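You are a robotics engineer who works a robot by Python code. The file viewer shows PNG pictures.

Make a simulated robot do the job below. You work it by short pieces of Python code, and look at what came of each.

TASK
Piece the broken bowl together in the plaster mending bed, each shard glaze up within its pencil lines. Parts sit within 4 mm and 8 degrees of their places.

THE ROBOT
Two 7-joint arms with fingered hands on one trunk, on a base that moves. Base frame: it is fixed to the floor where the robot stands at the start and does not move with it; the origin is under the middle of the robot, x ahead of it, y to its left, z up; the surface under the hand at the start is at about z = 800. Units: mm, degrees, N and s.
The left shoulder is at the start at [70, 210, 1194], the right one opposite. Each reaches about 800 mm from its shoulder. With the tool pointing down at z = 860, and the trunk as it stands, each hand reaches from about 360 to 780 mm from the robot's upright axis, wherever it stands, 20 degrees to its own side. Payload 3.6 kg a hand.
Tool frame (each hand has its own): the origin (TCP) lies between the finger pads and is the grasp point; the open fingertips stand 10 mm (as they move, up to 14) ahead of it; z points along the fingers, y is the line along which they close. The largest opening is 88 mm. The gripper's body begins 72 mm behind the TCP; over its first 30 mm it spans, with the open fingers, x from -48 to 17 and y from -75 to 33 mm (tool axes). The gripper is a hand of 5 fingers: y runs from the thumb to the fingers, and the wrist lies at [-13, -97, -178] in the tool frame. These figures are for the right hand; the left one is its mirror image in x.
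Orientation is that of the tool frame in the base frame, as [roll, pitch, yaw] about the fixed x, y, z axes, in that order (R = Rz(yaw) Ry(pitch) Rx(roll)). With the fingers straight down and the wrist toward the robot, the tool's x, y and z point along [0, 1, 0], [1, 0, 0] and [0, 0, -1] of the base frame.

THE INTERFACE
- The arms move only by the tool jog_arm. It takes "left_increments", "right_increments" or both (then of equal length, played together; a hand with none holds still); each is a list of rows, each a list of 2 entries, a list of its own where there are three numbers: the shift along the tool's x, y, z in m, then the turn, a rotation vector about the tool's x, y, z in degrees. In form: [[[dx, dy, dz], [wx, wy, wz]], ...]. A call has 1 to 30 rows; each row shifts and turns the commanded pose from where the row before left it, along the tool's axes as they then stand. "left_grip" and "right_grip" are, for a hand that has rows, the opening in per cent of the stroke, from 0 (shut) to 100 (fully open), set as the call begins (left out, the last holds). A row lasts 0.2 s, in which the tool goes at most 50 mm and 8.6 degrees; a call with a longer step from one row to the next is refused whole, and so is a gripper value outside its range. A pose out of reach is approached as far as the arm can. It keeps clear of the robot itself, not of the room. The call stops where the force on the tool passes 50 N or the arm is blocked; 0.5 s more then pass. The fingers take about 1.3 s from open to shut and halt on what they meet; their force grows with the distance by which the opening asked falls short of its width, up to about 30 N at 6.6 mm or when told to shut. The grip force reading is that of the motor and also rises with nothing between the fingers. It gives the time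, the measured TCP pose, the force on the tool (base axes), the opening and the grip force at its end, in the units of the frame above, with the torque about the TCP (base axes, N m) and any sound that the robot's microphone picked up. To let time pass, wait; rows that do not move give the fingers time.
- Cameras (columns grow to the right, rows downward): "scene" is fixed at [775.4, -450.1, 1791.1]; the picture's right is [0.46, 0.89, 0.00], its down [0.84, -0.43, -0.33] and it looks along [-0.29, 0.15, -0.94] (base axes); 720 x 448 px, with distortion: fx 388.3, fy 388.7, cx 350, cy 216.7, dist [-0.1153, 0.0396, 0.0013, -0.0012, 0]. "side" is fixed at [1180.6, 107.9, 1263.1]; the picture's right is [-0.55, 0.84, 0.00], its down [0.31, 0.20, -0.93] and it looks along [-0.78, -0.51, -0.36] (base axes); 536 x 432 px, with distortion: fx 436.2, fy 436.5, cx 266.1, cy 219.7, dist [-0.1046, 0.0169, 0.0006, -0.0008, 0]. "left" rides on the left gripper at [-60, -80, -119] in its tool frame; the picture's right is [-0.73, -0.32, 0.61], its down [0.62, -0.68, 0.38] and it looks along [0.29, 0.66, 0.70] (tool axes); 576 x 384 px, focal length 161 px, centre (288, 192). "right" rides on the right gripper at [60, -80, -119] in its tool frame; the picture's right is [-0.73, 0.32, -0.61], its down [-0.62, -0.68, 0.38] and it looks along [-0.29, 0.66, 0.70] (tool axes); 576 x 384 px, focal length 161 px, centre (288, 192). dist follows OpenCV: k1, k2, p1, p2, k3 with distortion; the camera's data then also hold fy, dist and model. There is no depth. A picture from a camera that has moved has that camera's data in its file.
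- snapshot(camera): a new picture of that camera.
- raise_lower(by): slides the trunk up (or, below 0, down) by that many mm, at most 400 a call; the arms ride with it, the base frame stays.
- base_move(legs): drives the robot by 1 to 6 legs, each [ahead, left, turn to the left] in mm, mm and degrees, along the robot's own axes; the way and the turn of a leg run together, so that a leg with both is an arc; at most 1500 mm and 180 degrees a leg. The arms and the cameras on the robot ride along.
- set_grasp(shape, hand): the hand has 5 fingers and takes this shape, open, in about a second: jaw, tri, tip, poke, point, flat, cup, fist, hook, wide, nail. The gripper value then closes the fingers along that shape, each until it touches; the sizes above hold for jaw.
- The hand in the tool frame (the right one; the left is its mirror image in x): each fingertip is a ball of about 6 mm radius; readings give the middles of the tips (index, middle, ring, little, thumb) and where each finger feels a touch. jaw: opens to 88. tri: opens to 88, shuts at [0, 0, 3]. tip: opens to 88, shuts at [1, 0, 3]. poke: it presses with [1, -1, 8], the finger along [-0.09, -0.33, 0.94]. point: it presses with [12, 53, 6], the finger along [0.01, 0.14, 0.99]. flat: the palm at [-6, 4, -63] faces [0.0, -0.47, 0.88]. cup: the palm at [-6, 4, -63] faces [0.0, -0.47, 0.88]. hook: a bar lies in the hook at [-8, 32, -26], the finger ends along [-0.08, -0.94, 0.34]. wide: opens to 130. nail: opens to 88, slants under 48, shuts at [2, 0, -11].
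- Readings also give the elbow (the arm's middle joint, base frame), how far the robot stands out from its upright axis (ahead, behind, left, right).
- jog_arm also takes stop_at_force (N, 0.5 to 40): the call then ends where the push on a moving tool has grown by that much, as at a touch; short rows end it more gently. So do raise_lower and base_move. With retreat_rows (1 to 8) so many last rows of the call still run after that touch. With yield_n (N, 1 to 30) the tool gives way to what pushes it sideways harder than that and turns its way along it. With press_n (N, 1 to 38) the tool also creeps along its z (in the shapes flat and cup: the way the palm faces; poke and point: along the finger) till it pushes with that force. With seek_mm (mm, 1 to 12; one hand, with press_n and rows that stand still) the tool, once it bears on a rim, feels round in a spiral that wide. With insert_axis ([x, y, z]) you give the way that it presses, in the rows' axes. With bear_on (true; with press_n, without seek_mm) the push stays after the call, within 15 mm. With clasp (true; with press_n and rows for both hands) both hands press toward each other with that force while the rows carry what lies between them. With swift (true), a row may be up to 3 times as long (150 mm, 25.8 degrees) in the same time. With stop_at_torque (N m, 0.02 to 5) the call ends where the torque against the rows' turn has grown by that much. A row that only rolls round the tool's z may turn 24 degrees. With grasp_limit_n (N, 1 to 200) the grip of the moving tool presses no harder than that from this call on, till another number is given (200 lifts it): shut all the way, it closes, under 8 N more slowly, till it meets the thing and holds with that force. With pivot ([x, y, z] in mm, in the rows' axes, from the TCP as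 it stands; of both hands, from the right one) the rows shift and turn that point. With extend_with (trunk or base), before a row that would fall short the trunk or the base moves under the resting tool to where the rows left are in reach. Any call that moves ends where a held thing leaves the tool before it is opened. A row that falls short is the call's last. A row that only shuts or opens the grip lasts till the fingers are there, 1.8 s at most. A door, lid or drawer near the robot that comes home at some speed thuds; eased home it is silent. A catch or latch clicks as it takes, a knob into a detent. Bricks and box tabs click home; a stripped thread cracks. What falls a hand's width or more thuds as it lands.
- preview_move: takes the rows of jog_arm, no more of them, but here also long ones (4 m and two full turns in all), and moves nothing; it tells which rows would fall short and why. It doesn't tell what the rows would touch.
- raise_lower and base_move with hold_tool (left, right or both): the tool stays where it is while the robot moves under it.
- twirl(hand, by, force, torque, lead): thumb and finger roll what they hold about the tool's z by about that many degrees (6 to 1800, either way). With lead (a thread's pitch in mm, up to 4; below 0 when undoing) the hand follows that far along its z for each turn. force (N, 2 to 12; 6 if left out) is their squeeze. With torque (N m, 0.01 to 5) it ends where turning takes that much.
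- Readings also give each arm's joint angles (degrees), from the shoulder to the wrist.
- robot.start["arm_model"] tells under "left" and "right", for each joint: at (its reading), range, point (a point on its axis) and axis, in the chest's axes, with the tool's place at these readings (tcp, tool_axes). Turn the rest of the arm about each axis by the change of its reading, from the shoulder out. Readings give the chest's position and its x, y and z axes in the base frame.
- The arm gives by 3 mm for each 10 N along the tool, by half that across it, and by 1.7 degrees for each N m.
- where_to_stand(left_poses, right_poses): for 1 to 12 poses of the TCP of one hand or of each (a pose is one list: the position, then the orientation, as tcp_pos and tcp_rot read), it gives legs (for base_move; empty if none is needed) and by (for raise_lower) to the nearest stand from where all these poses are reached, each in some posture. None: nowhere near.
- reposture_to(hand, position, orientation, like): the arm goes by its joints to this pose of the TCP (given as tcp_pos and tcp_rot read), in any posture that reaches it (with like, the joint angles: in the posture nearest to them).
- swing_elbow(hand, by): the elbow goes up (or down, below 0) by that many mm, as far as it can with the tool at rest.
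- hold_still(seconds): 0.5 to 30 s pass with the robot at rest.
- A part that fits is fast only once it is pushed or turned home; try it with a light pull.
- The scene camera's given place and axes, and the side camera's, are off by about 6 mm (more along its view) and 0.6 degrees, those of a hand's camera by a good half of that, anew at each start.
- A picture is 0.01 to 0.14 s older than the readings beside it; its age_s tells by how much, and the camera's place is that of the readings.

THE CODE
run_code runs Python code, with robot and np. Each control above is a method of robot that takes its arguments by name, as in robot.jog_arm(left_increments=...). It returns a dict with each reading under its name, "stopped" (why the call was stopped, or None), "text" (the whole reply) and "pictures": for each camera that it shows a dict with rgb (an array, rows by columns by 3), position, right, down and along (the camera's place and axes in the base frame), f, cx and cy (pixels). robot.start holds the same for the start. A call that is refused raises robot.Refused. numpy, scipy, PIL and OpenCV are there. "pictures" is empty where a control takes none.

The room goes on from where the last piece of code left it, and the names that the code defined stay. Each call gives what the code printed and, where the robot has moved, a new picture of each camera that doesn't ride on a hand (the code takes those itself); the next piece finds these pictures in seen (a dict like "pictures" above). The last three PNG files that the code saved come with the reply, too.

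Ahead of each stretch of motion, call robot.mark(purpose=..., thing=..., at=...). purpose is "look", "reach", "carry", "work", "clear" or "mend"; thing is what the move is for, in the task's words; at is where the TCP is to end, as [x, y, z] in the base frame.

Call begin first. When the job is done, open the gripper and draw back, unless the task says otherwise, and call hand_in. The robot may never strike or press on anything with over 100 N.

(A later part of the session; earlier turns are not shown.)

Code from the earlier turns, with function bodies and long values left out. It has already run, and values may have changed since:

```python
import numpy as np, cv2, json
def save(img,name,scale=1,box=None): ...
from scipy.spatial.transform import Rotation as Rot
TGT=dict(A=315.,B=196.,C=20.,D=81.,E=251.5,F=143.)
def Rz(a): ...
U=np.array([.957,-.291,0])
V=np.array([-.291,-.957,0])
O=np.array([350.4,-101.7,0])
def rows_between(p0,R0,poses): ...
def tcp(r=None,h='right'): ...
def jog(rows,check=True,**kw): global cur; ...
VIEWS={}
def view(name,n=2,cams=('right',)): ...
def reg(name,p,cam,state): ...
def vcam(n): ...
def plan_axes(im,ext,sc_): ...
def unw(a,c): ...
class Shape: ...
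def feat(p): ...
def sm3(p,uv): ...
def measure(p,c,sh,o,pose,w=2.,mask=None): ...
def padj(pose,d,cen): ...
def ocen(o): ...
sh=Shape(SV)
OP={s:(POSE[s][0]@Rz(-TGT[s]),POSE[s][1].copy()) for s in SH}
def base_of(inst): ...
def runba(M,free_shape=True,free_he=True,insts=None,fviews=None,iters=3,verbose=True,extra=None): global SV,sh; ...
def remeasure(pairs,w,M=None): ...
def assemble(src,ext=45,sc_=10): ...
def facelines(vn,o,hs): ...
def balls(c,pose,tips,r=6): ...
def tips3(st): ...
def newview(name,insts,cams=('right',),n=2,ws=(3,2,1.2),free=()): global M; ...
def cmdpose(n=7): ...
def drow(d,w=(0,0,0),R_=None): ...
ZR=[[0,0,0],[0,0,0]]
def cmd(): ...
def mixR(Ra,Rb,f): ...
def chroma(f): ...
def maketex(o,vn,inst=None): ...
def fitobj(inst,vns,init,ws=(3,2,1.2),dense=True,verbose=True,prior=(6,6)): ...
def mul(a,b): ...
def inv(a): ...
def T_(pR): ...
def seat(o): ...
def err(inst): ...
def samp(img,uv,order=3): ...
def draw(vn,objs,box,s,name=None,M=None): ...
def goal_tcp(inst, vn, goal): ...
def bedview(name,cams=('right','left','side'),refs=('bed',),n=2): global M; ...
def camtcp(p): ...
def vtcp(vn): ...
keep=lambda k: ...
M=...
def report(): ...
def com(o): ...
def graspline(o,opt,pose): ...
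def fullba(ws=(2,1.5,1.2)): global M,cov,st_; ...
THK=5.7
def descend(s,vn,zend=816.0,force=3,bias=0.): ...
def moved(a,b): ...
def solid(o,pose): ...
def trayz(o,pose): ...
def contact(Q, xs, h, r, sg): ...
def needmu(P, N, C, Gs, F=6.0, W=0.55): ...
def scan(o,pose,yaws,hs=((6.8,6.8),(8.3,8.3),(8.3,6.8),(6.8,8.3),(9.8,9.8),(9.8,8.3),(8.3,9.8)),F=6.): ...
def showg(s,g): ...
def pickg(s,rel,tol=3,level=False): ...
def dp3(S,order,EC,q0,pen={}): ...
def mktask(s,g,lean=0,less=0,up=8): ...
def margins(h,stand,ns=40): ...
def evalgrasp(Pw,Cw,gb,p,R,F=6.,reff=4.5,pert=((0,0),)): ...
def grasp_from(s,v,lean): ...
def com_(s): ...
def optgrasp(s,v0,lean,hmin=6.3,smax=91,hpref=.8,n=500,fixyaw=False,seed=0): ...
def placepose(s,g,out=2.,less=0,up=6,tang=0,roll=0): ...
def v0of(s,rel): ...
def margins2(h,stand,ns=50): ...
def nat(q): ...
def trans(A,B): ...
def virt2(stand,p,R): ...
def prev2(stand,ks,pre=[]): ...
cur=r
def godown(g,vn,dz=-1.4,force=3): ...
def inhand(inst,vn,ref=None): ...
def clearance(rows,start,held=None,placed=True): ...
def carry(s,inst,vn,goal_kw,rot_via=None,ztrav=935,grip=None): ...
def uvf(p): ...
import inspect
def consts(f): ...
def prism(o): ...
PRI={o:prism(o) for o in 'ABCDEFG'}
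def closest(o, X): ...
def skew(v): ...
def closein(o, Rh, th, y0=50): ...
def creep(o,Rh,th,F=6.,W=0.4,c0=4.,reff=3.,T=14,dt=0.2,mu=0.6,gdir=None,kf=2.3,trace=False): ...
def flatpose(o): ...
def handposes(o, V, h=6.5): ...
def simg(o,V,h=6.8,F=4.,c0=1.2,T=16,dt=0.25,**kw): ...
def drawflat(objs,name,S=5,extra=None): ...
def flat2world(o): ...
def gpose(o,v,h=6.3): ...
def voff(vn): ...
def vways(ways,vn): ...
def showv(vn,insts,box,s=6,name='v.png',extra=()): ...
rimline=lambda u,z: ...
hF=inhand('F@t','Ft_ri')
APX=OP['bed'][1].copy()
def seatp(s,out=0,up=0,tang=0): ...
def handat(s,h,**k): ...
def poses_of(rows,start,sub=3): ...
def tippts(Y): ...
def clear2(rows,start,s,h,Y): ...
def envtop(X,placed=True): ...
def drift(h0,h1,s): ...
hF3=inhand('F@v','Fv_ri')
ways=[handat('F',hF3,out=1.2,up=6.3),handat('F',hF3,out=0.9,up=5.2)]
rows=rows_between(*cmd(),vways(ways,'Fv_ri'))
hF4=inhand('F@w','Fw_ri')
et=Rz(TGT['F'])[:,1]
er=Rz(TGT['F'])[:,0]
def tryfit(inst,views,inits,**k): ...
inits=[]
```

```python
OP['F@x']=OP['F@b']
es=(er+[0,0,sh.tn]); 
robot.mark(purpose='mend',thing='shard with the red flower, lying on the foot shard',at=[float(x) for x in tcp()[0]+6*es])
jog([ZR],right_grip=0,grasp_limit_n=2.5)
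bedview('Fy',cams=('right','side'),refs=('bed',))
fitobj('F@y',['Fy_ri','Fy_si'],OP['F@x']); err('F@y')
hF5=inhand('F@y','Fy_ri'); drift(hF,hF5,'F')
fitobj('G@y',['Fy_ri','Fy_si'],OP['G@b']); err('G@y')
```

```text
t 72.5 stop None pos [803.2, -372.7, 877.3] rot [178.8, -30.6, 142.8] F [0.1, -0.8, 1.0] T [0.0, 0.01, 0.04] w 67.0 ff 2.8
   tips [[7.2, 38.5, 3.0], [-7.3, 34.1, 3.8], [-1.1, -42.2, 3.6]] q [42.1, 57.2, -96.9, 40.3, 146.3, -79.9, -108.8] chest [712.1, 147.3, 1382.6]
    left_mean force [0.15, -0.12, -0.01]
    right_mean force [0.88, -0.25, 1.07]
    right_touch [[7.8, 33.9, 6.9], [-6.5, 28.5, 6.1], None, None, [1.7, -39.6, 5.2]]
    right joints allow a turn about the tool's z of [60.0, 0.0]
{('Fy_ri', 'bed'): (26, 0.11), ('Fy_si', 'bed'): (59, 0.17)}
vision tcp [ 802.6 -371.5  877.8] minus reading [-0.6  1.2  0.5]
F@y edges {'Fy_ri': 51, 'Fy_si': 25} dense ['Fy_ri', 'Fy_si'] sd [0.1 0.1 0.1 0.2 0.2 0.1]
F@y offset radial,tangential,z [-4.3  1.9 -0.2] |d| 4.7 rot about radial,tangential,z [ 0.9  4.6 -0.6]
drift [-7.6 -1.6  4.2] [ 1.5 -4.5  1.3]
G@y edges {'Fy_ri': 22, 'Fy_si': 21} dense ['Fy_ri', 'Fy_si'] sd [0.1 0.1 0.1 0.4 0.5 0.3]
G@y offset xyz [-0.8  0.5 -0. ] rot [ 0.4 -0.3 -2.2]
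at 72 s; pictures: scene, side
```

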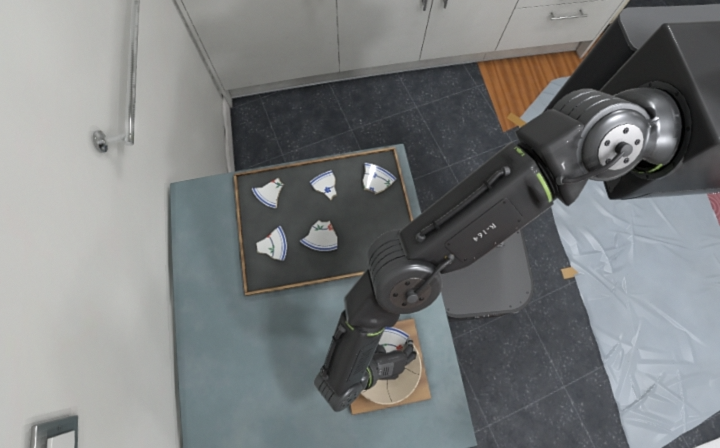

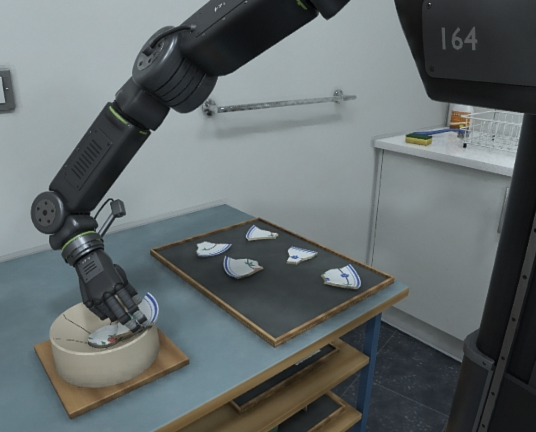

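```python
pv,Rv=vtcp('Fy_ri')
Rp=lambda a,e=et: Rot.from_rotvec(np.radians(a)*e).as_matrix()
ways=[(pv+3*es-0.7*et+[0,0,0.3],Rv),(pv+6*es-1.4*et+[0,0,0.4],Rv),(pv+8*es-1.8*et+[0,0,0.5],Rv),(pv+7.5*es-1.8*et+[0,0,0.5],Rp(-3)@Rv),(pv+6.5*es-1.8*et+[0,0,0.5],Rp(-6)@Rv)]
for p,R in ways:
    OP['F@tmp']=mul((R,p),hF5); Rm,t=OP['F@tmp']; B=(PRI['F']-[0,0,THK])@Rm.T+t; r=np.hypot(*(B-APX)[:,:2].T); r0=np.hypot(*PRI['F'][:,:2].T)
    m=r0<30; print('inner dr',(r-r0)[m].min().round(1),'inner h',(B[:,2]-APX[2]-r*sh.tn)[m].min().round(1),end='  '); err('F@tmp')
rows=rows_between(*cmd(),vways(ways,'Fy_ri'))
print(robot.preview_move(right_increments=rows)['text'][:200])
```

```text
inner dr -4.1 inner h 5.9  F@tmp offset radial,tangential,z [-1.3  1.2  1.9] |d| 2.6 rot about radial,tangential,z [ 0.9  4.6 -0.6]
inner dr -1.2 inner h 6.5  F@tmp offset radial,tangential,z [1.7 0.5 3.8] |d| 4.2 rot about radial,tangential,z [ 0.9  4.6 -0.6]
inner dr 0.7 inner h 6.9  F@tmp offset radial,tangential,z [3.7 0.1 5.1] |d| 6.3 rot about radial,tangential,z [ 0.9  4.6 -0.6]
inner dr 1.9 inner h 4.0  F@tmp offset radial,tangential,z [3.6 0.1 4.7] |d| 6.0 rot about radial,tangential,z [ 0.9  1.6 -0.5]
inner dr 2.6 inner h 1.0  F@tmp offset radial,tangential,z [3.1 0.1 4.1] |d| 5.1 rot about radial,tangential,z [ 0.9 -1.4 -0.5]
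every row is in reach
right fingertips at the last pose, as now bent (base frame): [[815.0, -333.0, 885.0], [822.0, -343.0, 876.0], [830.0, -400.0, 908.0], [838.0, -407.0, 906.0], [771.0, -399.0, 879.
at 72 s; pictures: scene, side
```

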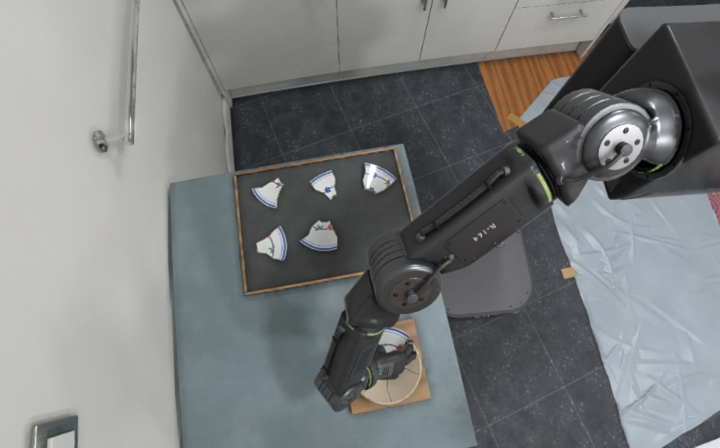

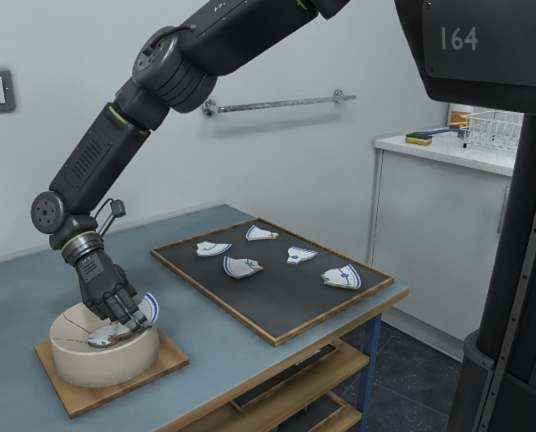

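```python
ways=[(pv+3*es-0.7*et+[0,0,0.3],Rv),(pv+6.5*es-1.4*et+[0,0,0.3],Rv),(pv+9.2*es-1.8*et+[0,0,0.3],Rv),(pv+8.3*es-1.8*et+[0,0,0.3],Rp(-3)@Rv),(pv+6.2*es-1.8*et+[0,0,0.3],Rp(-6)@Rv)]
rows=rows_between(*cmd(),vways(ways,'Fy_ri'))
jog(rows,stop_at_force=6)
bedview('Fz',cams=('right','side'),refs=('bed',))
fitobj('F@z',['Fz_ri','Fz_si'],mul(T_(vtcp('Fz_ri')),hF5)); err('F@z')
def inner(inst):
    s=base_of(inst); Rm,t=OP[inst]; B=(PRI[s]-[0,0,THK])@Rm.T+t; r=np.hypot(*(B-APX)[:,:2].T); r0=np.hypot(*PRI[s][:,:2].T); m=r0<30
    hh=(B[:,2]-APX[2]-r*sh.tn); print('inner dr',(r-r0)[m].min().round(1),'inner h',hh[m].min().round(1),hh[m].max().round(1),'lowest',hh[r<74].min().round(1))
inner('F@z')
fitobj('G@z',['Fz_ri','Fz_si'],OP['G@y']); err('G@z')
draw('Fz_si',['bed','G@z','F@z'],(60,270,180,370),9,name='v2.png')
draw('Fz_ri',['bed','G@z','F@z'],(220,170,370,310),7,name='v.png')
```

```text
t 74.2 stop None pos [798.4, -366.3, 882.6] rot [178.8, -34.6, 142.8] F [1.4, -0.4, 0.8] T [-0.03, 0.0, 0.03] w 60.6 ff 3.3
   tips [[7.4, 36.1, 2.7], [-7.0, 31.4, 2.7], [-1.1, -38.6, 2.6]] q [50.9, 54.6, -119.6, 39.1, 161.5, -80.7, -111.3] chest [712.0, 147.2, 1383.1]
    right_touch [[7.6, 34.0, 7.7], [-6.6, 28.8, 6.5], None, None, [1.4, -36.6, 8.0]]
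    right joints allow a turn about the tool's z of [60.0, 0.0]
{('Fz_ri', 'bed'): (24, 0.1), ('Fz_si', 'bed'): (57, 0.15)}
vision tcp [ 797.2 -365.1  883.8] minus reading [-1.2  1.2  1.2]
F@z edges {'Fz_ri': 52, 'Fz_si': 24} dense ['Fz_ri', 'Fz_si'] sd [0.1 0.1 0.1 0.2 0.2 0.1]
F@z offset radial,tangential,z [5.6 0.5 3.8] |d| 6.8 rot about radial,tangential,z [ 1.1 -0.4 -2.2]
inner dr 3.2 inner h -0.3 1.2 lowest -0.3
G@z edges {'Fz_ri': 22, 'Fz_si': 29} dense ['Fz_ri', 'Fz_si'] sd [0.1 0.  0.1 0.4 0.4 0.2]
G@z offset xyz [-0.5  0.3 -0.1] rot [ 1.1  1.  -1.6]
at 74 s; pictures: scene, side, v2.png, v.png
```

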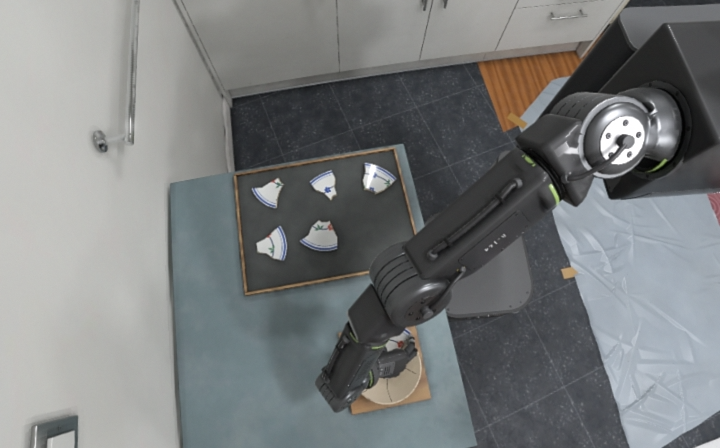

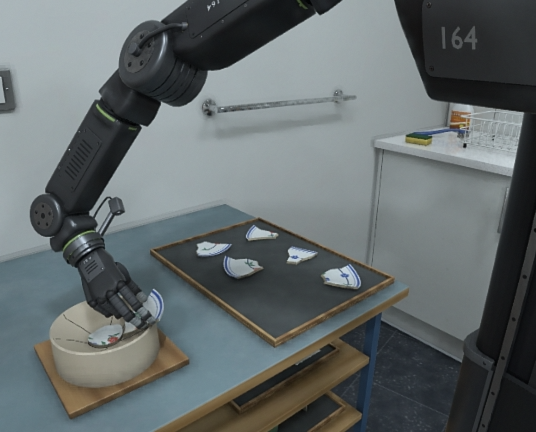

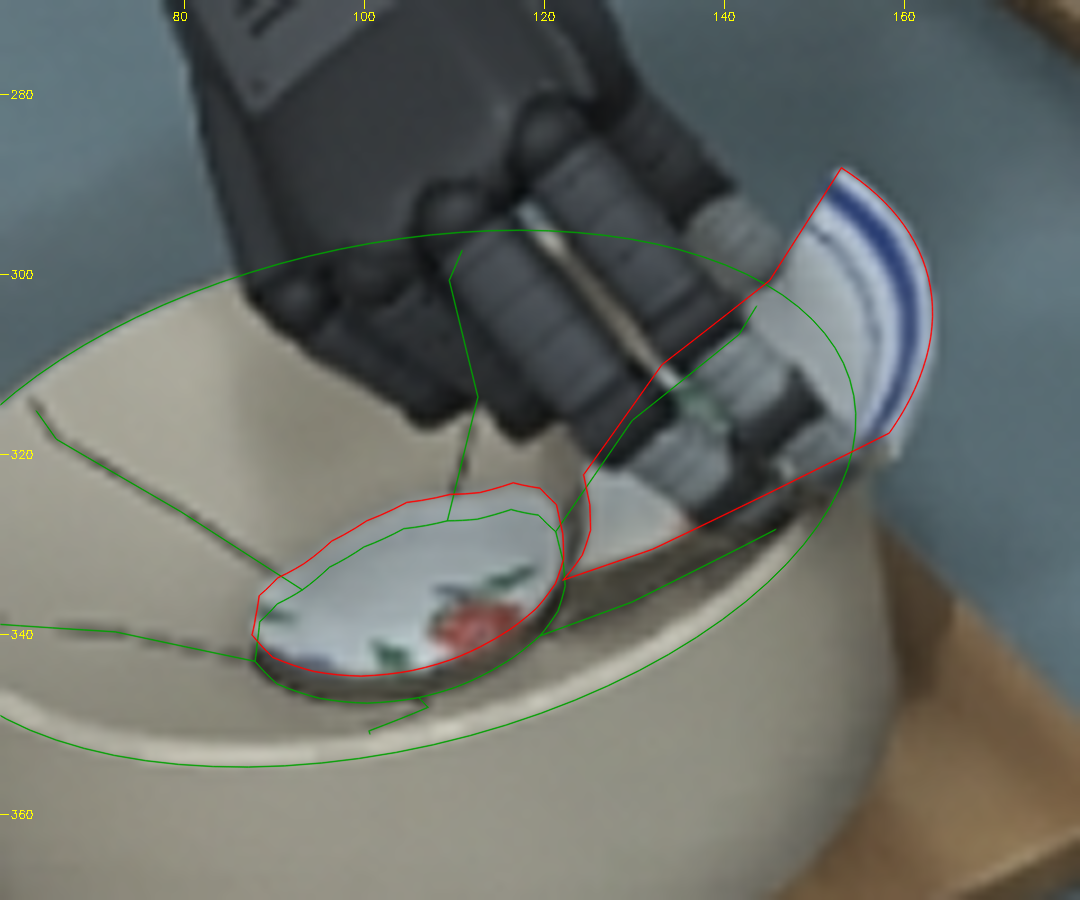

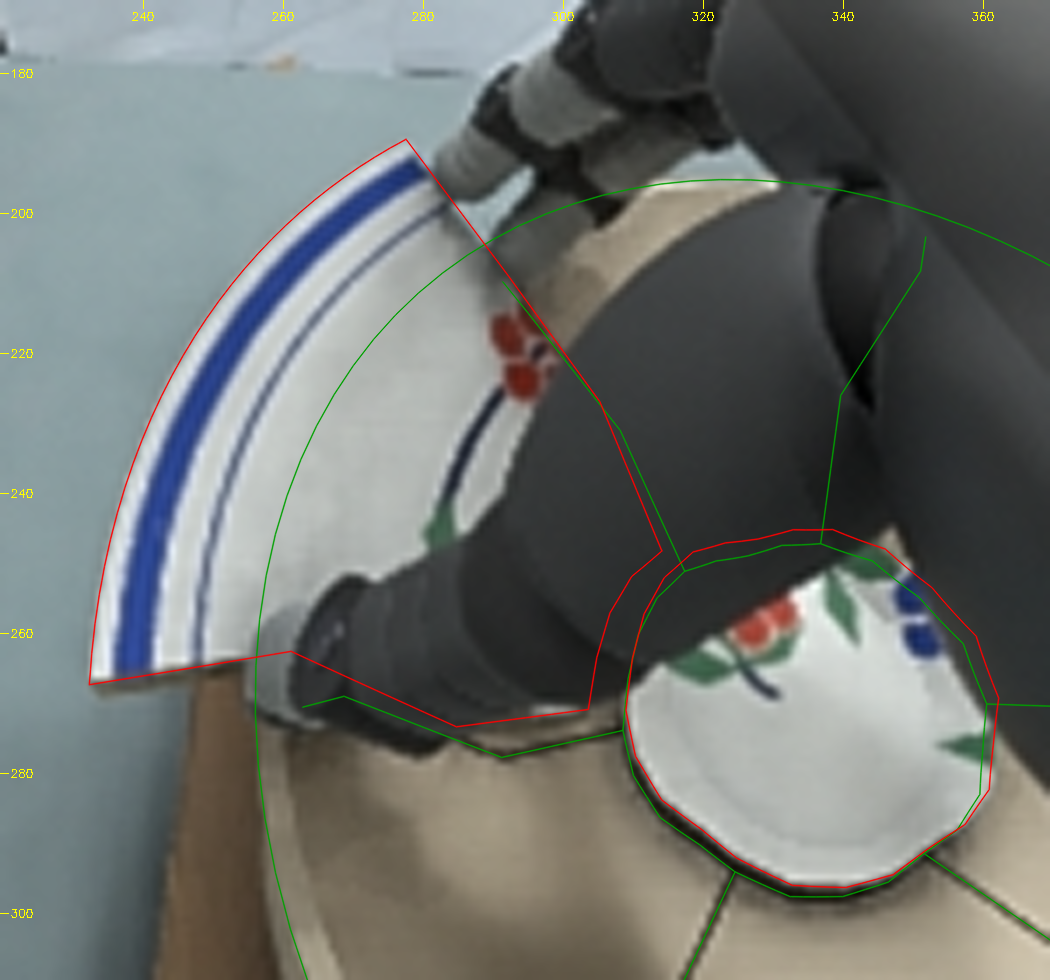

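```python
pv,Rv=vtcp('Fz_ri')
ways=[(pv-2.5*es-0.3*et,Rz(0.5)@Rp(1)@Rv),(pv-4.9*es-0.5*et,Rz(1.5)@Rp(2)@Rv)]
rows=rows_between(*cmd(),vways(ways,'Fz_ri'))
robot.mark(purpose='carry',thing='shard with the red flower',at=[float(x) for x in ways[-1][0]])
jog(rows,stop_at_force=6)
bedview('Fa',cams=('right','side'),refs=('bed',))
fitobj('F@a',['Fa_ri','Fa_si'],mul(T_(vtcp('Fa_ri')),inhand('F@z','Fz_ri'))); err('F@a'); inner('F@a')
fitobj('G@a',['Fa_ri','Fa_si'],OP['G@z']); err('G@a')
```

```text
t 75.0 stop None pos [802.6, -368.1, 881.5] rot [178.9, -32.6, 144.2] F [0.9, 0.6, 3.4] T [0.02, 0.03, -0.01] w 52.1 ff 2.3
   tips [[8.1, 33.2, 3.0], [-7.1, 28.0, 2.9], [0.7, -33.7, 3.4]] q [51.2, 54.6, -119.2, 39.6, 160.6, -79.4, -112.8] chest [711.9, 147.0, 1383.1]
    right_touch [[7.4, 32.2, 8.2], [-4.2, 27.1, 8.0], None, None, [-0.6, -35.6, 9.2]]
    right joints allow a turn about the tool's z of [60.0, 0.0]
{('Fa_ri', 'bed'): (30, 0.09), ('Fa_si', 'bed'): (59, 0.15)}
vision tcp [ 801.2 -367.   880.7] minus reading [-1.4  1.1 -0.8]
F@a edges {'Fa_ri': 19, 'Fa_si': 0} dense ['Fa_ri', 'Fa_si'] sd [0.1 0.3 0.4 1.2 0.7 0.5]
F@a offset radial,tangential,z [-2.4  0.6  2.2] |d| 3.3 rot about radial,tangential,z [ 7.2  0.4 -5.2]
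inner dr -6.9 inner h 2.8 5.3 lowest 0.2
G@a edges {'Fa_ri': 25, 'Fa_si': 29} dense ['Fa_ri', 'Fa_si'] sd [0.1 0.1 0.1 0.4 0.4 0.2]
G@a offset xyz [-0.8  0.4 -0.1] rot [ 0.7  0.3 -1.9]
at 75 s; pictures: scene, side
```

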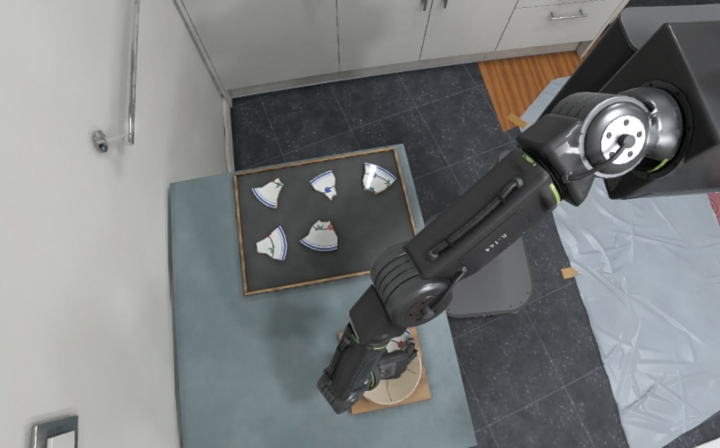

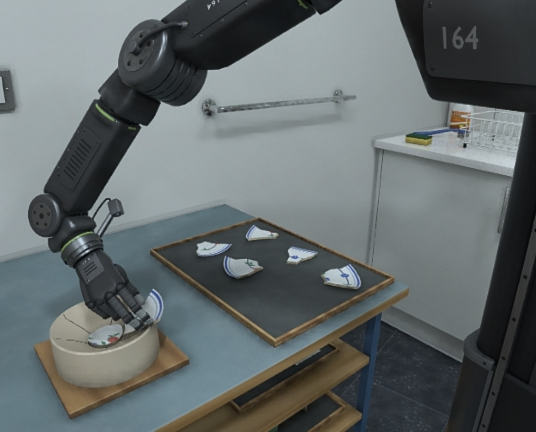

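```python
def tryfit(inst,views,inits,quiet=True,**k):
    best=None
    for ini in inits:
        try: fitobj(inst,views,ini,verbose=False,**k)
        except Exception as e: continue
        n=sum(len(M[(v,inst)]['idx']) for v in views if (v,inst) in M)
        if not quiet: print(n,end=' '); err(inst)
        if best is None or n>best[0]: best=(n,OP[inst])
    fitobj(inst,views,best[1]); err(inst)
tryfit('F@a',['Fa_ri','Fa_si'],[seatp('F',out=o_) for o_ in (0,2,4,6)],quiet=False); inner('F@a')
draw('Fa_si',['bed','G@a','F@a'],(60,270,180,370),9,name='v2.png')
draw('Fa_ri',['bed','G@a','F@a'],(220,170,370,310),7,name='v.png')
```

```text
14 F@a offset radial,tangential,z [-2.6  1.4  3.1] |d| 4.3 rot about radial,tangential,z [ 9.   0.3 -5.1]
74 F@a offset radial,tangential,z [5.2 0.9 3.4] |d| 6.2 rot about radial,tangential,z [ 1.8 -1.1 -1.5]
73 F@a offset radial,tangential,z [5.1 0.9 3.4] |d| 6.2 rot about radial,tangential,z [ 1.8 -1.1 -1.5]
73 F@a offset radial,tangential,z [5.1 0.9 3.4] |d| 6.2 rot about radial,tangential,z [ 1.8 -1.1 -1.5]
F@a edges {'Fa_ri': 53, 'Fa_si': 21} dense ['Fa_ri', 'Fa_si'] sd [0.  0.1 0.1 0.3 0.2 0.1]
F@a offset radial,tangential,z [5.1 0.9 3.4] |d| 6.2 rot about radial,tangential,z [ 1.8 -1.1 -1.5]
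inner dr 3.2 inner h -0.9 0.3 lowest -0.9
at 75 s; pictures: v2.png, v.png
```

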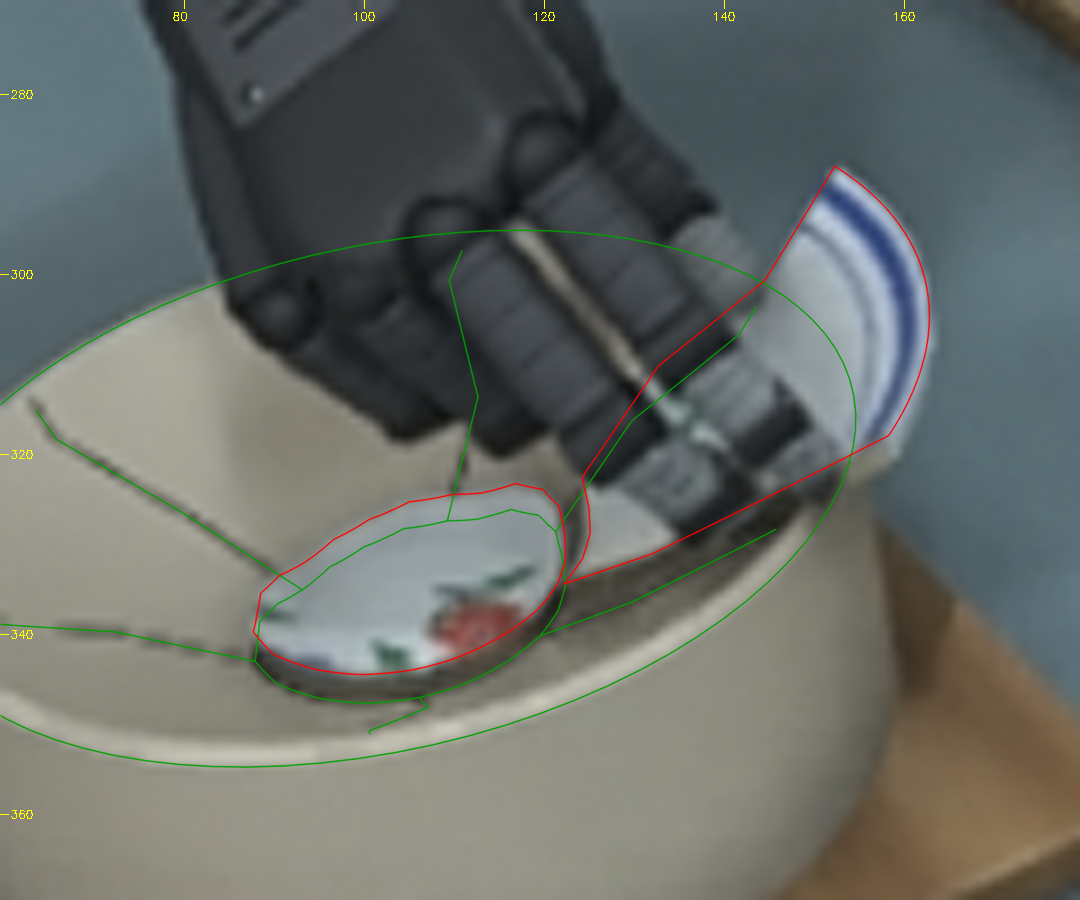

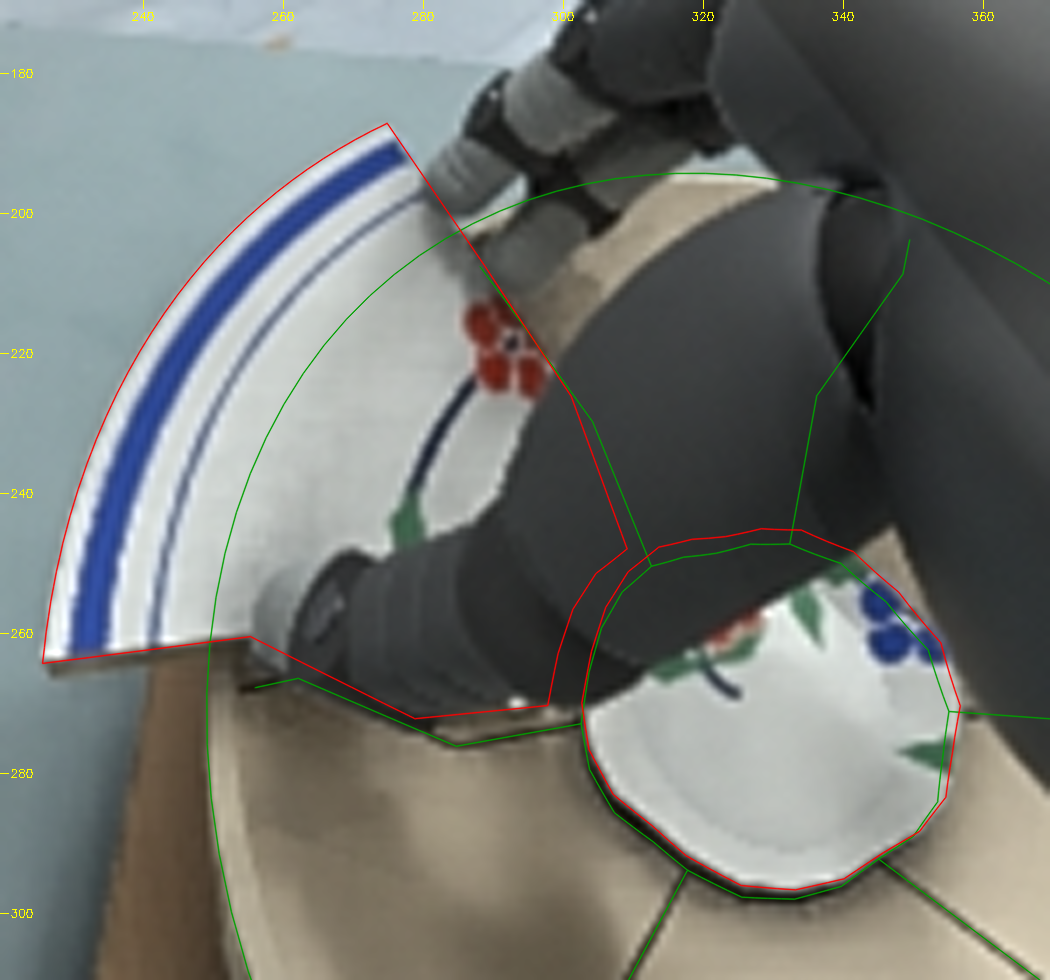

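```python
pv,Rv=vtcp('Fa_ri'); nF=-Rv[:,2]
ways=[(pv+4*nF,Rv),(pv+9*nF+6*es,Rp(2)@Rv)]
rows=rows_between(*cmd(),vways(ways,'Fa_ri'))
robot.mark(purpose='clear',thing='shard with the red flower',at=[float(x) for x in ways[-1][0]])
jog(rows,right_grip=62)
bedview('Fb',cams=('right','side'),refs=('bed',))
tryfit('F@b',['Fb_ri','Fb_si'],[seatp('F',out=o_) for o_ in (0,2,4,6)],quiet=False); inner('F@b')
fitobj('G@b2',['Fb_ri','Fb_si'],OP['G@a']); err('G@b2')
```

```text
t 76.0 stop None pos [800.5, -367.3, 890.9] rot [179.2, -30.5, 143.9] F [-0.5, 0.3, -0.6] T [0.02, 0.0, -0.01] w 53.9 ff 0.1
   tips [[8.1, 33.2, 3.0], [-6.9, 32.4, 3.3], [0.0, -34.0, 3.3]] q [53.1, 60.4, -115.6, 49.4, 155.2, -74.7, -110.3] chest [712.4, 146.8, 1381.5]
    right joints allow a turn about the tool's z of [60.0, 0.0]
{('Fb_ri', 'bed'): (30, 0.32), ('Fb_si', 'bed'): (60, 0.16)}
vision tcp [ 800.2 -366.9  892.8] minus reading [-0.3  0.4  1.9]
76 F@b offset radial,tangential,z [-0.5  1.2  0.9] |d| 1.6 rot about radial,tangential,z [0.5 0.1 1.1]
78 F@b offset radial,tangential,z [-0.4  1.2  0.9] |d| 1.5 rot about radial,tangential,z [ 0.4 -0.1  1. ]
49 F@b offset radial,tangential,z [ 0.5 -0.8 -8.9] |d| 9.0 rot about radial,tangential,z [-46.5  15.5 -11.2]
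49 F@b offset radial,tangential,z [12.2  5.4 18.3] |d| 22.7 rot about radial,tangential,z [-22.8  15.2 -19.6]
F@b edges {'Fb_ri': 57, 'Fb_si': 19} dense ['Fb_ri', 'Fb_si'] sd [0.1 0.1 0.1 0.3 0.2 0.1]
F@b offset radial,tangential,z [-0.4  1.2  0.9] |d| 1.5 rot about radial,tangential,z [ 0.4 -0.   1. ]
inner dr -0.5 inner h 1.0 1.1 lowest 0.8
G@b2 edges {'Fb_ri': 25, 'Fb_si': 24} dense ['Fb_ri', 'Fb_si'] sd [0.1 0.1 0.1 0.4 0.4 0.2]
G@b2 offset xyz [ 0.1 -0.5 -0.1] rot [ 1.7 -0.2 -1.6]
at 76 s; pictures: scene, side
```

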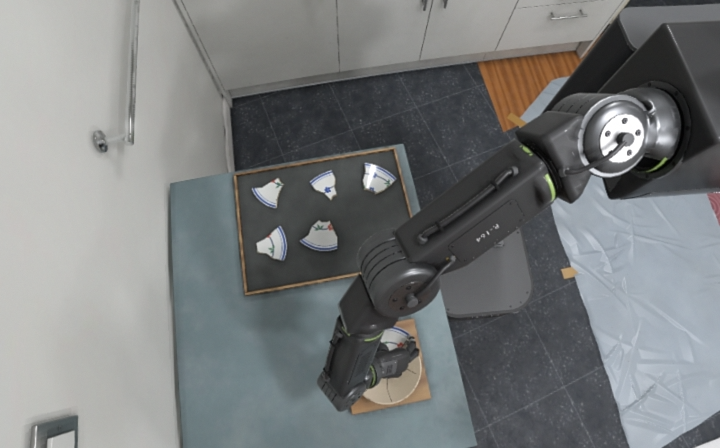

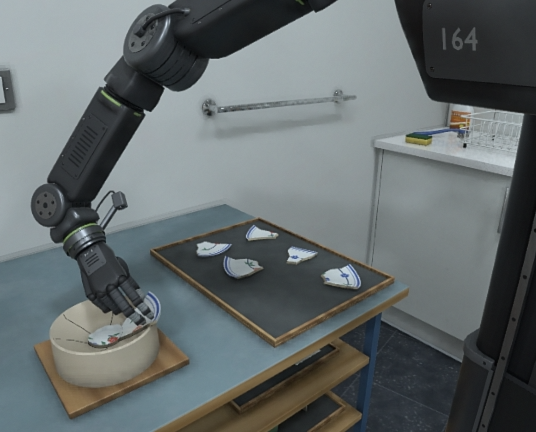

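```python
bedview('Fc',cams=('right','side'),refs=('bed',),n=3)
fitobj('F@b',['Fc_ri','Fc_si'],OP['F@b']); err('F@b'); inner('F@b')
fitobj('G@b2',['Fc_ri','Fc_si'],OP['G@b2']); err('G@b2')
draw('Fc_si',['bed','G@b2','F@b'],(40,270,180,370),8,name='v2.png')
draw('Fc_ri',['bed','G@b2','F@b'],(220,170,420,340),5,name='v.png')
print(cur['time'])
```

```text
{('Fc_ri', 'bed'): (30, 0.32), ('Fc_si', 'bed'): (60, 0.15)}
vision tcp [ 800.2 -366.9  892.8] minus reading [-0.3  0.4  1.9]
F@b edges {'Fc_ri': 58, 'Fc_si': 20} dense ['Fc_ri', 'Fc_si'] sd [0.1 0.1 0.1 0.3 0.2 0.1]
F@b offset radial,tangential,z [-0.4  1.2  0.9] |d| 1.5 rot about radial,tangential,z [ 0.4 -0.1  1. ]
inner dr -0.5 inner h 1.0 1.1 lowest 0.8
G@b2 edges {'Fc_ri': 26, 'Fc_si': 24} dense ['Fc_ri', 'Fc_si'] sd [0.1 0.1 0.1 0.4 0.4 0.2]
G@b2 offset xyz [ 0.1 -0.5 -0.1] rot [ 1.7 -0.3 -1.6]
76.0
at 76 s; pictures: v2.png, v.png
```

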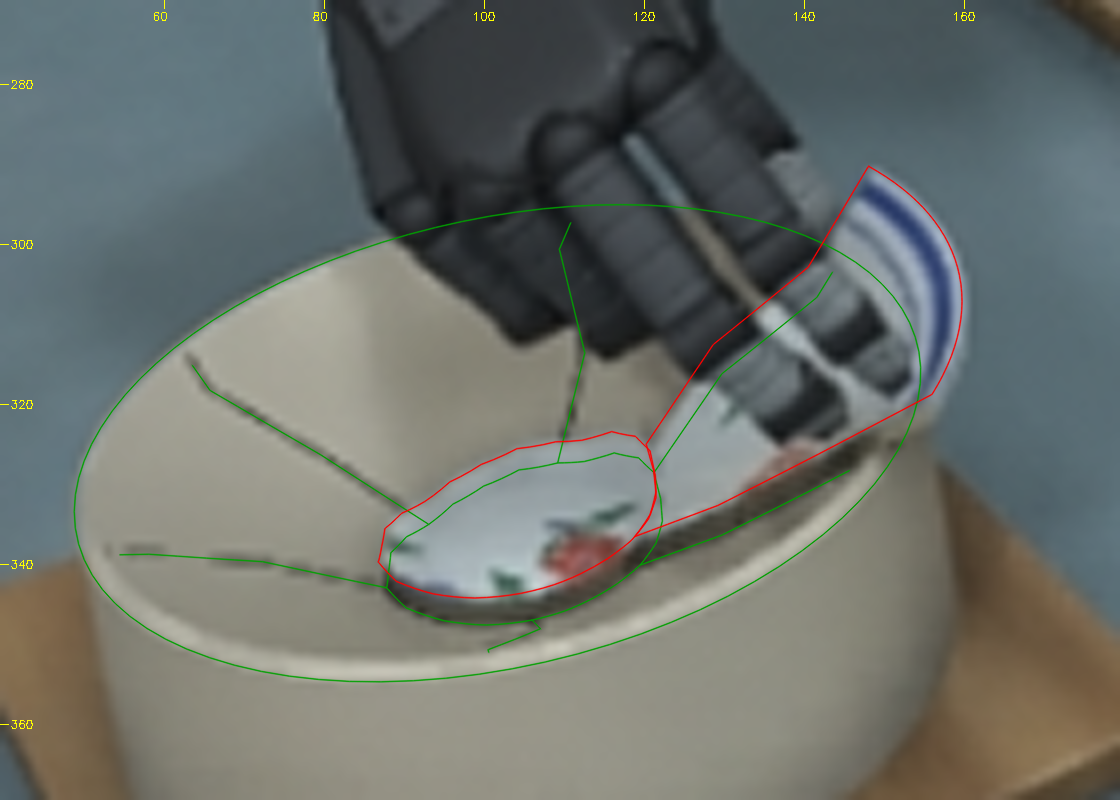

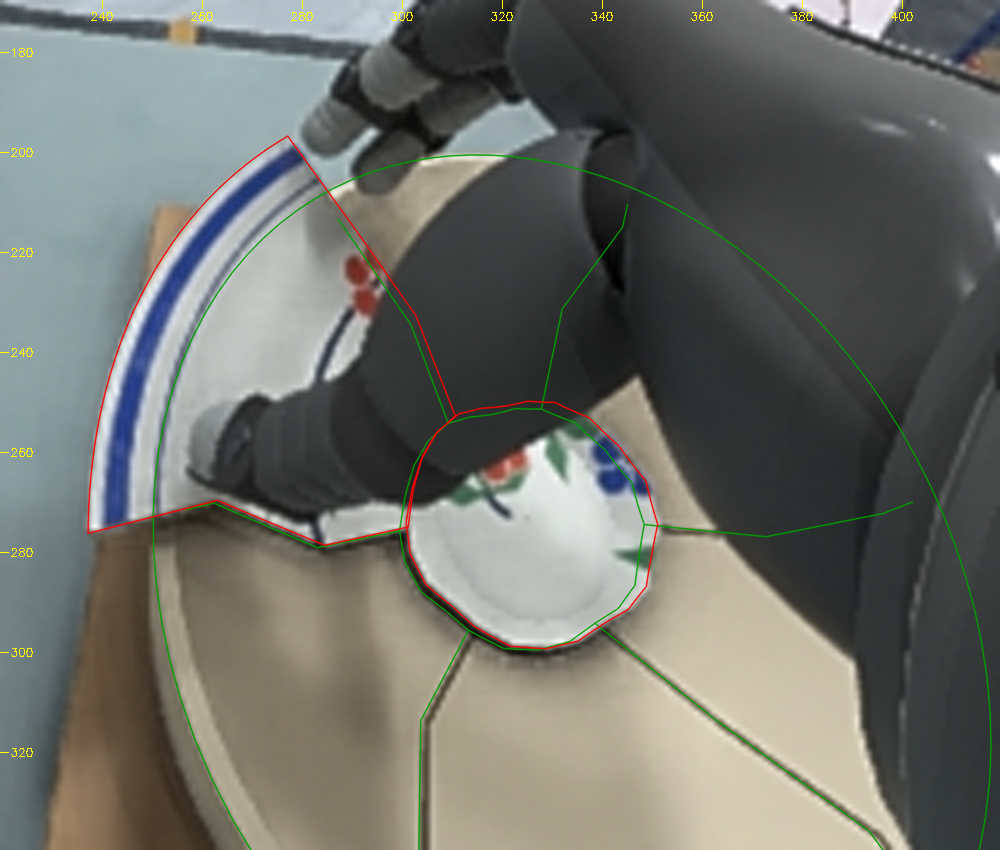

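```python
PLACED=['G','F']
def toe(s,h,out=5,pitch=6,hin=1.5,tang=0):
    # shard pose with its inner end tipped down by pitch, hin above the plaster and 'out' outward
    Q=Rz(TGT[s]); r0=np.hypot(*PRI[s][:,:2].T); B=(PRI[s]-[0,0,THK])[r0<30]; ci=B.mean(0)
    R0_,t0=seatp(s,out=out,up=hin,tang=tang); Rr=Rot.from_rotvec(-np.radians(pitch)*Q[:,1]).as_matrix()
    c=R0_@ci+t0; P=(Rr@R0_,Rr@(t0-c)+c)
    R,t=mul(P,inv(h)); return t,R
def pv_(ways,start=None,**k):
    st=cmd() if start is None else start
    rows=rows_between(*st,ways); t=robot.preview_move(right_increments=rows)['text']; return t.split('right fingertips')[0].strip()
def fine(o,a0,x0,da=8,dx=6,top=6,**k):
    Vf=np.array([[a,x,0,0] for a in np.arange(a0-da,a0+da+.1,2.) for x in np.arange(x0-dx,x0+dx+.1,1.)])
    r=simg(o,Vf,h=7.0,F=3,c0=2.5,mu=0.7,T=24,dt=0.5)
    sc=r['tl']/4-10*r['mu0']-0.3*np.linalg.norm(r['turn'],axis=1)-100*(r['span']>94)
    for i in np.argsort(-sc)[:top]: print(o,Vf[i,:2],'tl',r['tl'][i],'mu0 %.2f mu6 %.2f'%(r['mu0'][i],r['mu6'][i]),'span %.0f'%r['span'][i],'H',r['H0'][i],'shift6',r['shift'][i],'turn6',r['turn'][i])
fine('F',-92,0,da=0,dx=0)
fine('C',-92,-3); fine('C',94,3)
for o,v in [('C',[-92,-2,0,0]),('C',[94,3,0,0]),('B',[-95,2,0,0]),('B',[90,-2,0,0]),('E',[-100,2,0,0]),('E',[85,0,0,0])]:
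    g=gpose(o,v); p,R=cmd(); pl=toe(o,g['hand'],pitch=8)
    ways=[(p+[0,0,35],R),(np.r_[(p+g['p'])[:2]/2,915],mixR(R,g['R'],.5)),(g['p']+[0,0,50],g['R']),(g['p'],g['R']),(g['p']+[0,0,30],g['R']),(np.r_[(pl[0]+g['p'])[:2]/2,900],mixR(g['R'],pl[1],.5)),(pl[0]+[0,0,45],pl[1]),pl]
    print(o,v,'\n   ',pv_(ways))
```

```text
F [-92.   0.] tl 20.0 mu0 0.40 mu6 0.37 span 78 H [4.2 4.  2.7] shift6 [0.9 0.3 1. ] turn6 [-0.2 -0.2  0.1]
C [-88.   0.] tl 23.5 mu0 0.39 mu6 0.38 span 92 H [6.2 6.3 4.9] shift6 [ 0.9 -0.8  1. ] turn6 [-0.8 -0.7 -0.2]
C [-94.  -4.] tl 24.0 mu0 0.36 mu6 0.39 span 89 H [6.3 6.5 4.9] shift6 [1.2 0.3 1.2] turn6 [-0.8 -2.4  0.4]
C [-88.  -1.] tl 23.5 mu0 0.38 mu6 0.47 span 92 H [6.2 6.3 5. ] shift6 [ 1.  -0.8  1. ] turn6 [-0.8 -1.3 -0.3]
C [-94.  -5.] tl 24.0 mu0 0.36 mu6 0.39 span 89 H [6.2 6.5 5. ] shift6 [1.1 0.3 1.2] turn6 [-0.8 -2.8  0.4]
C [-92.  -3.] tl 24.0 mu0 0.39 mu6 0.41 span 90 H [6.2 6.6 4.9] shift6 [ 1.1 -0.1  1.1] turn6 [-0.8 -2.1  0.1]
C [-94.  -6.] tl 24.0 mu0 0.36 mu6 0.39 span 88 H [6.3 6.5 5. ] shift6 [1.1 0.3 1.3] turn6 [-0.8 -3.3  0.4]
C [94.  0.] tl 24.0 mu0 0.41 mu6 0.41 span 93 H [5.1 6.8 6.1] shift6 [-1.5  1.4  1. ] turn6 [-0.2  0.3 -1.1]
C [94.  1.] tl 24.0 mu0 0.41 mu6 0.42 span 92 H [5.1 6.7 6.3] shift6 [-1.5  1.5  1. ] turn6 [-0.2  0.8 -1.1]
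C [92.  0.] tl 24.0 mu0 0.43 mu6 0.41 span 94 H [5.  6.9 6.2] shift6 [-1.5  1.1  1. ] turn6 [-0.3 -0.1 -0.8]
C [92.  1.] tl 24.0 mu0 0.44 mu6 0.41 span 93 H [5.1 6.8 6.3] shift6 [-1.5  1.1  1. ] turn6 [-0.3  0.4 -0.9]
C [94.  2.] tl 24.0 mu0 0.42 mu6 0.42 span 91 H [5.1 6.6 6.2] shift6 [-1.5  1.5  1.1] turn6 [-0.2  1.2 -1.1]
C [92.  2.] tl 24.0 mu0 0.45 mu6 0.41 span 92 H [5.1 6.7 6.3] shift6 [-1.5  1.2  1. ] turn6 [-0.2  0.9 -0.9]
C [-92, -2, 0, 0] 
    right hand would fall short: row 3, 4, 5, 6, 7, 8 (row 3: joint 3, 5 at its end (1 is at the shoulder); short by 211.0 mm and 18.0 degrees; another posture of the arm reaches the last pose; with extend_with the robot looks for a place from which the rows are in reach)
C [94, 3, 0, 0] 
    right hand would fall short: row 6, 7, 8 (row 6: joint 7 at its end (1 is at the shoulder); short by 75.0 mm and 16.0 degrees; another posture of the arm reaches the last pose; with extend_with the robot looks for a place from which the rows are in reach)
B [-95, 2, 0, 0] 
    right hand would fall short: row 3, 4, 5, 6, 7, 8 (row 3: joint 5, 7 at its end (1 is at the shoulder); short by 155.0 mm and 16.0 degrees; the last pose is in reach with the trunk moved by -100.0 mm; with extend_with the robot looks for a place from which the rows are in reach)
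B [90, -2, 0, 0] 
    right hand would fall short: row 2 (row 2: joint 5 at its end (1 is at the shoulder); short by 122.0 mm and 38.0 degrees; another posture of the arm reaches the last pose; with extend_with the robot looks for a place from which the rows are in reach)
E [-100, 2, 0, 0] 
    every row is in reach
E [85, 0, 0, 0] 
    right hand would fall short: row 4 (row 4: joint 6 at its end (1 is at the shoulder); short by 33.0 mm and 0.0 degrees; another posture of the arm reaches the last pose; with extend_with the robot looks for a place from which the rows are in reach)
at 76 s; pictures: scene, side
```

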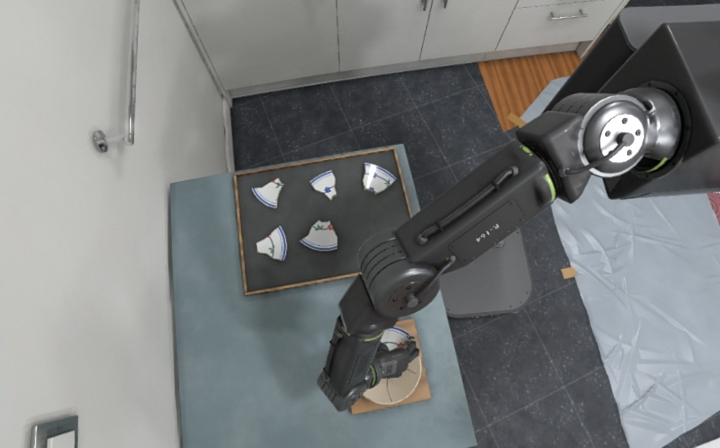

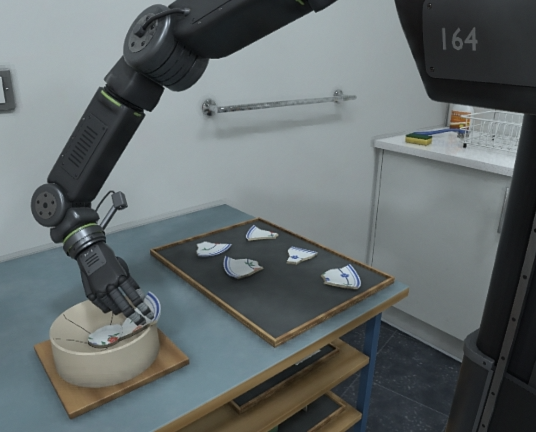

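```python
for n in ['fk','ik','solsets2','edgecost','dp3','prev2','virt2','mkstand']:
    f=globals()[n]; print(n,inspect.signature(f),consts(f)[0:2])
am=robot.start['arm_model']['right']
print(am.keys() if isinstance(am,dict) else type(am))
for j in (am['joints'] if 'joints' in am else []): print(j)
print({k:v for k,v in am.items() if k!='joints'})
print(cur['right_joint angles'],cur['chest position'],cur['chest axes'],cur['robot x, y, heading'])
print(O,U,V)
```

```text
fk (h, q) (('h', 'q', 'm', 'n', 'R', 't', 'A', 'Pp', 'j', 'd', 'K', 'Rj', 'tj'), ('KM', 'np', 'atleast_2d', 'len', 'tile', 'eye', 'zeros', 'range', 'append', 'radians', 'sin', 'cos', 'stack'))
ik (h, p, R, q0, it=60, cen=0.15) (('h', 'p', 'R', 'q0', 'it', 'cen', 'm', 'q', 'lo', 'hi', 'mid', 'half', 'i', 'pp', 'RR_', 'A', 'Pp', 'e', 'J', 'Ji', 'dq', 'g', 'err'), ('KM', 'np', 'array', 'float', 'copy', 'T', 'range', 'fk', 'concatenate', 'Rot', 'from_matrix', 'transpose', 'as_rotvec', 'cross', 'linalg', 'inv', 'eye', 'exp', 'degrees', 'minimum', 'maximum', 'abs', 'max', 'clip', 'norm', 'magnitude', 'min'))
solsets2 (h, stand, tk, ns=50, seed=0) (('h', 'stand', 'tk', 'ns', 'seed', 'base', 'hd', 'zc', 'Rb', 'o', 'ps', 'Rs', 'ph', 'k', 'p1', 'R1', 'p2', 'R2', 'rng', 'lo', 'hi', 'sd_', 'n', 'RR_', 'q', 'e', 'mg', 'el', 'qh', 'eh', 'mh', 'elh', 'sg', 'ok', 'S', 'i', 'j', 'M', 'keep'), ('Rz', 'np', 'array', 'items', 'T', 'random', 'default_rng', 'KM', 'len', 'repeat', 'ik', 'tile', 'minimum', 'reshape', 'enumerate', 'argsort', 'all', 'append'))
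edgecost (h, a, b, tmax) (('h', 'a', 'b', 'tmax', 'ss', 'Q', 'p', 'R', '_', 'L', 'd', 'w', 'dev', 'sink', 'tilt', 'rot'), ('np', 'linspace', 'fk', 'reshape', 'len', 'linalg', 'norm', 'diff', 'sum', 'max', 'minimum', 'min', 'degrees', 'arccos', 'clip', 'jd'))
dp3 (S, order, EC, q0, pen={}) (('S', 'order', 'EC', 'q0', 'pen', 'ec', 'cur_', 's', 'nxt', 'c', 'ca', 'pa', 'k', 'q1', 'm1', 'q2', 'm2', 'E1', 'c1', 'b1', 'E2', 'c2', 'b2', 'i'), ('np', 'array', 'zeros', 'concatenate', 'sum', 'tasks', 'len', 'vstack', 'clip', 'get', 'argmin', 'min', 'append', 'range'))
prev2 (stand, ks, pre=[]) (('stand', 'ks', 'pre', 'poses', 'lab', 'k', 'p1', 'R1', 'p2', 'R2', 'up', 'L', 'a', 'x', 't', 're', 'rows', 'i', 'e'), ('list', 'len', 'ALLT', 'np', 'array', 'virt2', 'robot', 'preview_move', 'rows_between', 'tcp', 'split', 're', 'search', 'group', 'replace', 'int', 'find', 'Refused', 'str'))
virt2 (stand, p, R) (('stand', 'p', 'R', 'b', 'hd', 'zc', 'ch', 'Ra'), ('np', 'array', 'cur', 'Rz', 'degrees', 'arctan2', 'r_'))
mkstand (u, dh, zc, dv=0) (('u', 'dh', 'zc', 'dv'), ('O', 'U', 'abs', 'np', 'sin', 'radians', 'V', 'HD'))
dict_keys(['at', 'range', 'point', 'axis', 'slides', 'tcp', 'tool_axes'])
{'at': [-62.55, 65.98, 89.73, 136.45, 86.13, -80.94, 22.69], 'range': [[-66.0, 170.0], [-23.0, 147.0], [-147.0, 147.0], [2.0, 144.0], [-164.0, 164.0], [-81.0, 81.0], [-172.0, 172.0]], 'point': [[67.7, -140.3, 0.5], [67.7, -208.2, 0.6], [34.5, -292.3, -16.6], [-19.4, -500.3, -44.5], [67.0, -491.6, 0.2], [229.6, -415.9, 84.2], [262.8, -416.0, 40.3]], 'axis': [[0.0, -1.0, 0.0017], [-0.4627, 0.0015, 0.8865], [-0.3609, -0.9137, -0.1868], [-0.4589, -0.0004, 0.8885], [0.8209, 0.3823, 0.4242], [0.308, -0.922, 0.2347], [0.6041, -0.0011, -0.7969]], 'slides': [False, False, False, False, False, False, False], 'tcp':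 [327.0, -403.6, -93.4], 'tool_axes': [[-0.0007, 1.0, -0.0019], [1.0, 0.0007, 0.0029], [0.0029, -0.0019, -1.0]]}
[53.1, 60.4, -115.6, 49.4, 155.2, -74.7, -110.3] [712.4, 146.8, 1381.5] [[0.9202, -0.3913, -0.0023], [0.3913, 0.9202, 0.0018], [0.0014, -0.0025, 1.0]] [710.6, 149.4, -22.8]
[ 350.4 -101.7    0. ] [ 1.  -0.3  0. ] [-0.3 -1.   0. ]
at 76 s; pictures: none, as the robot has not moved
```

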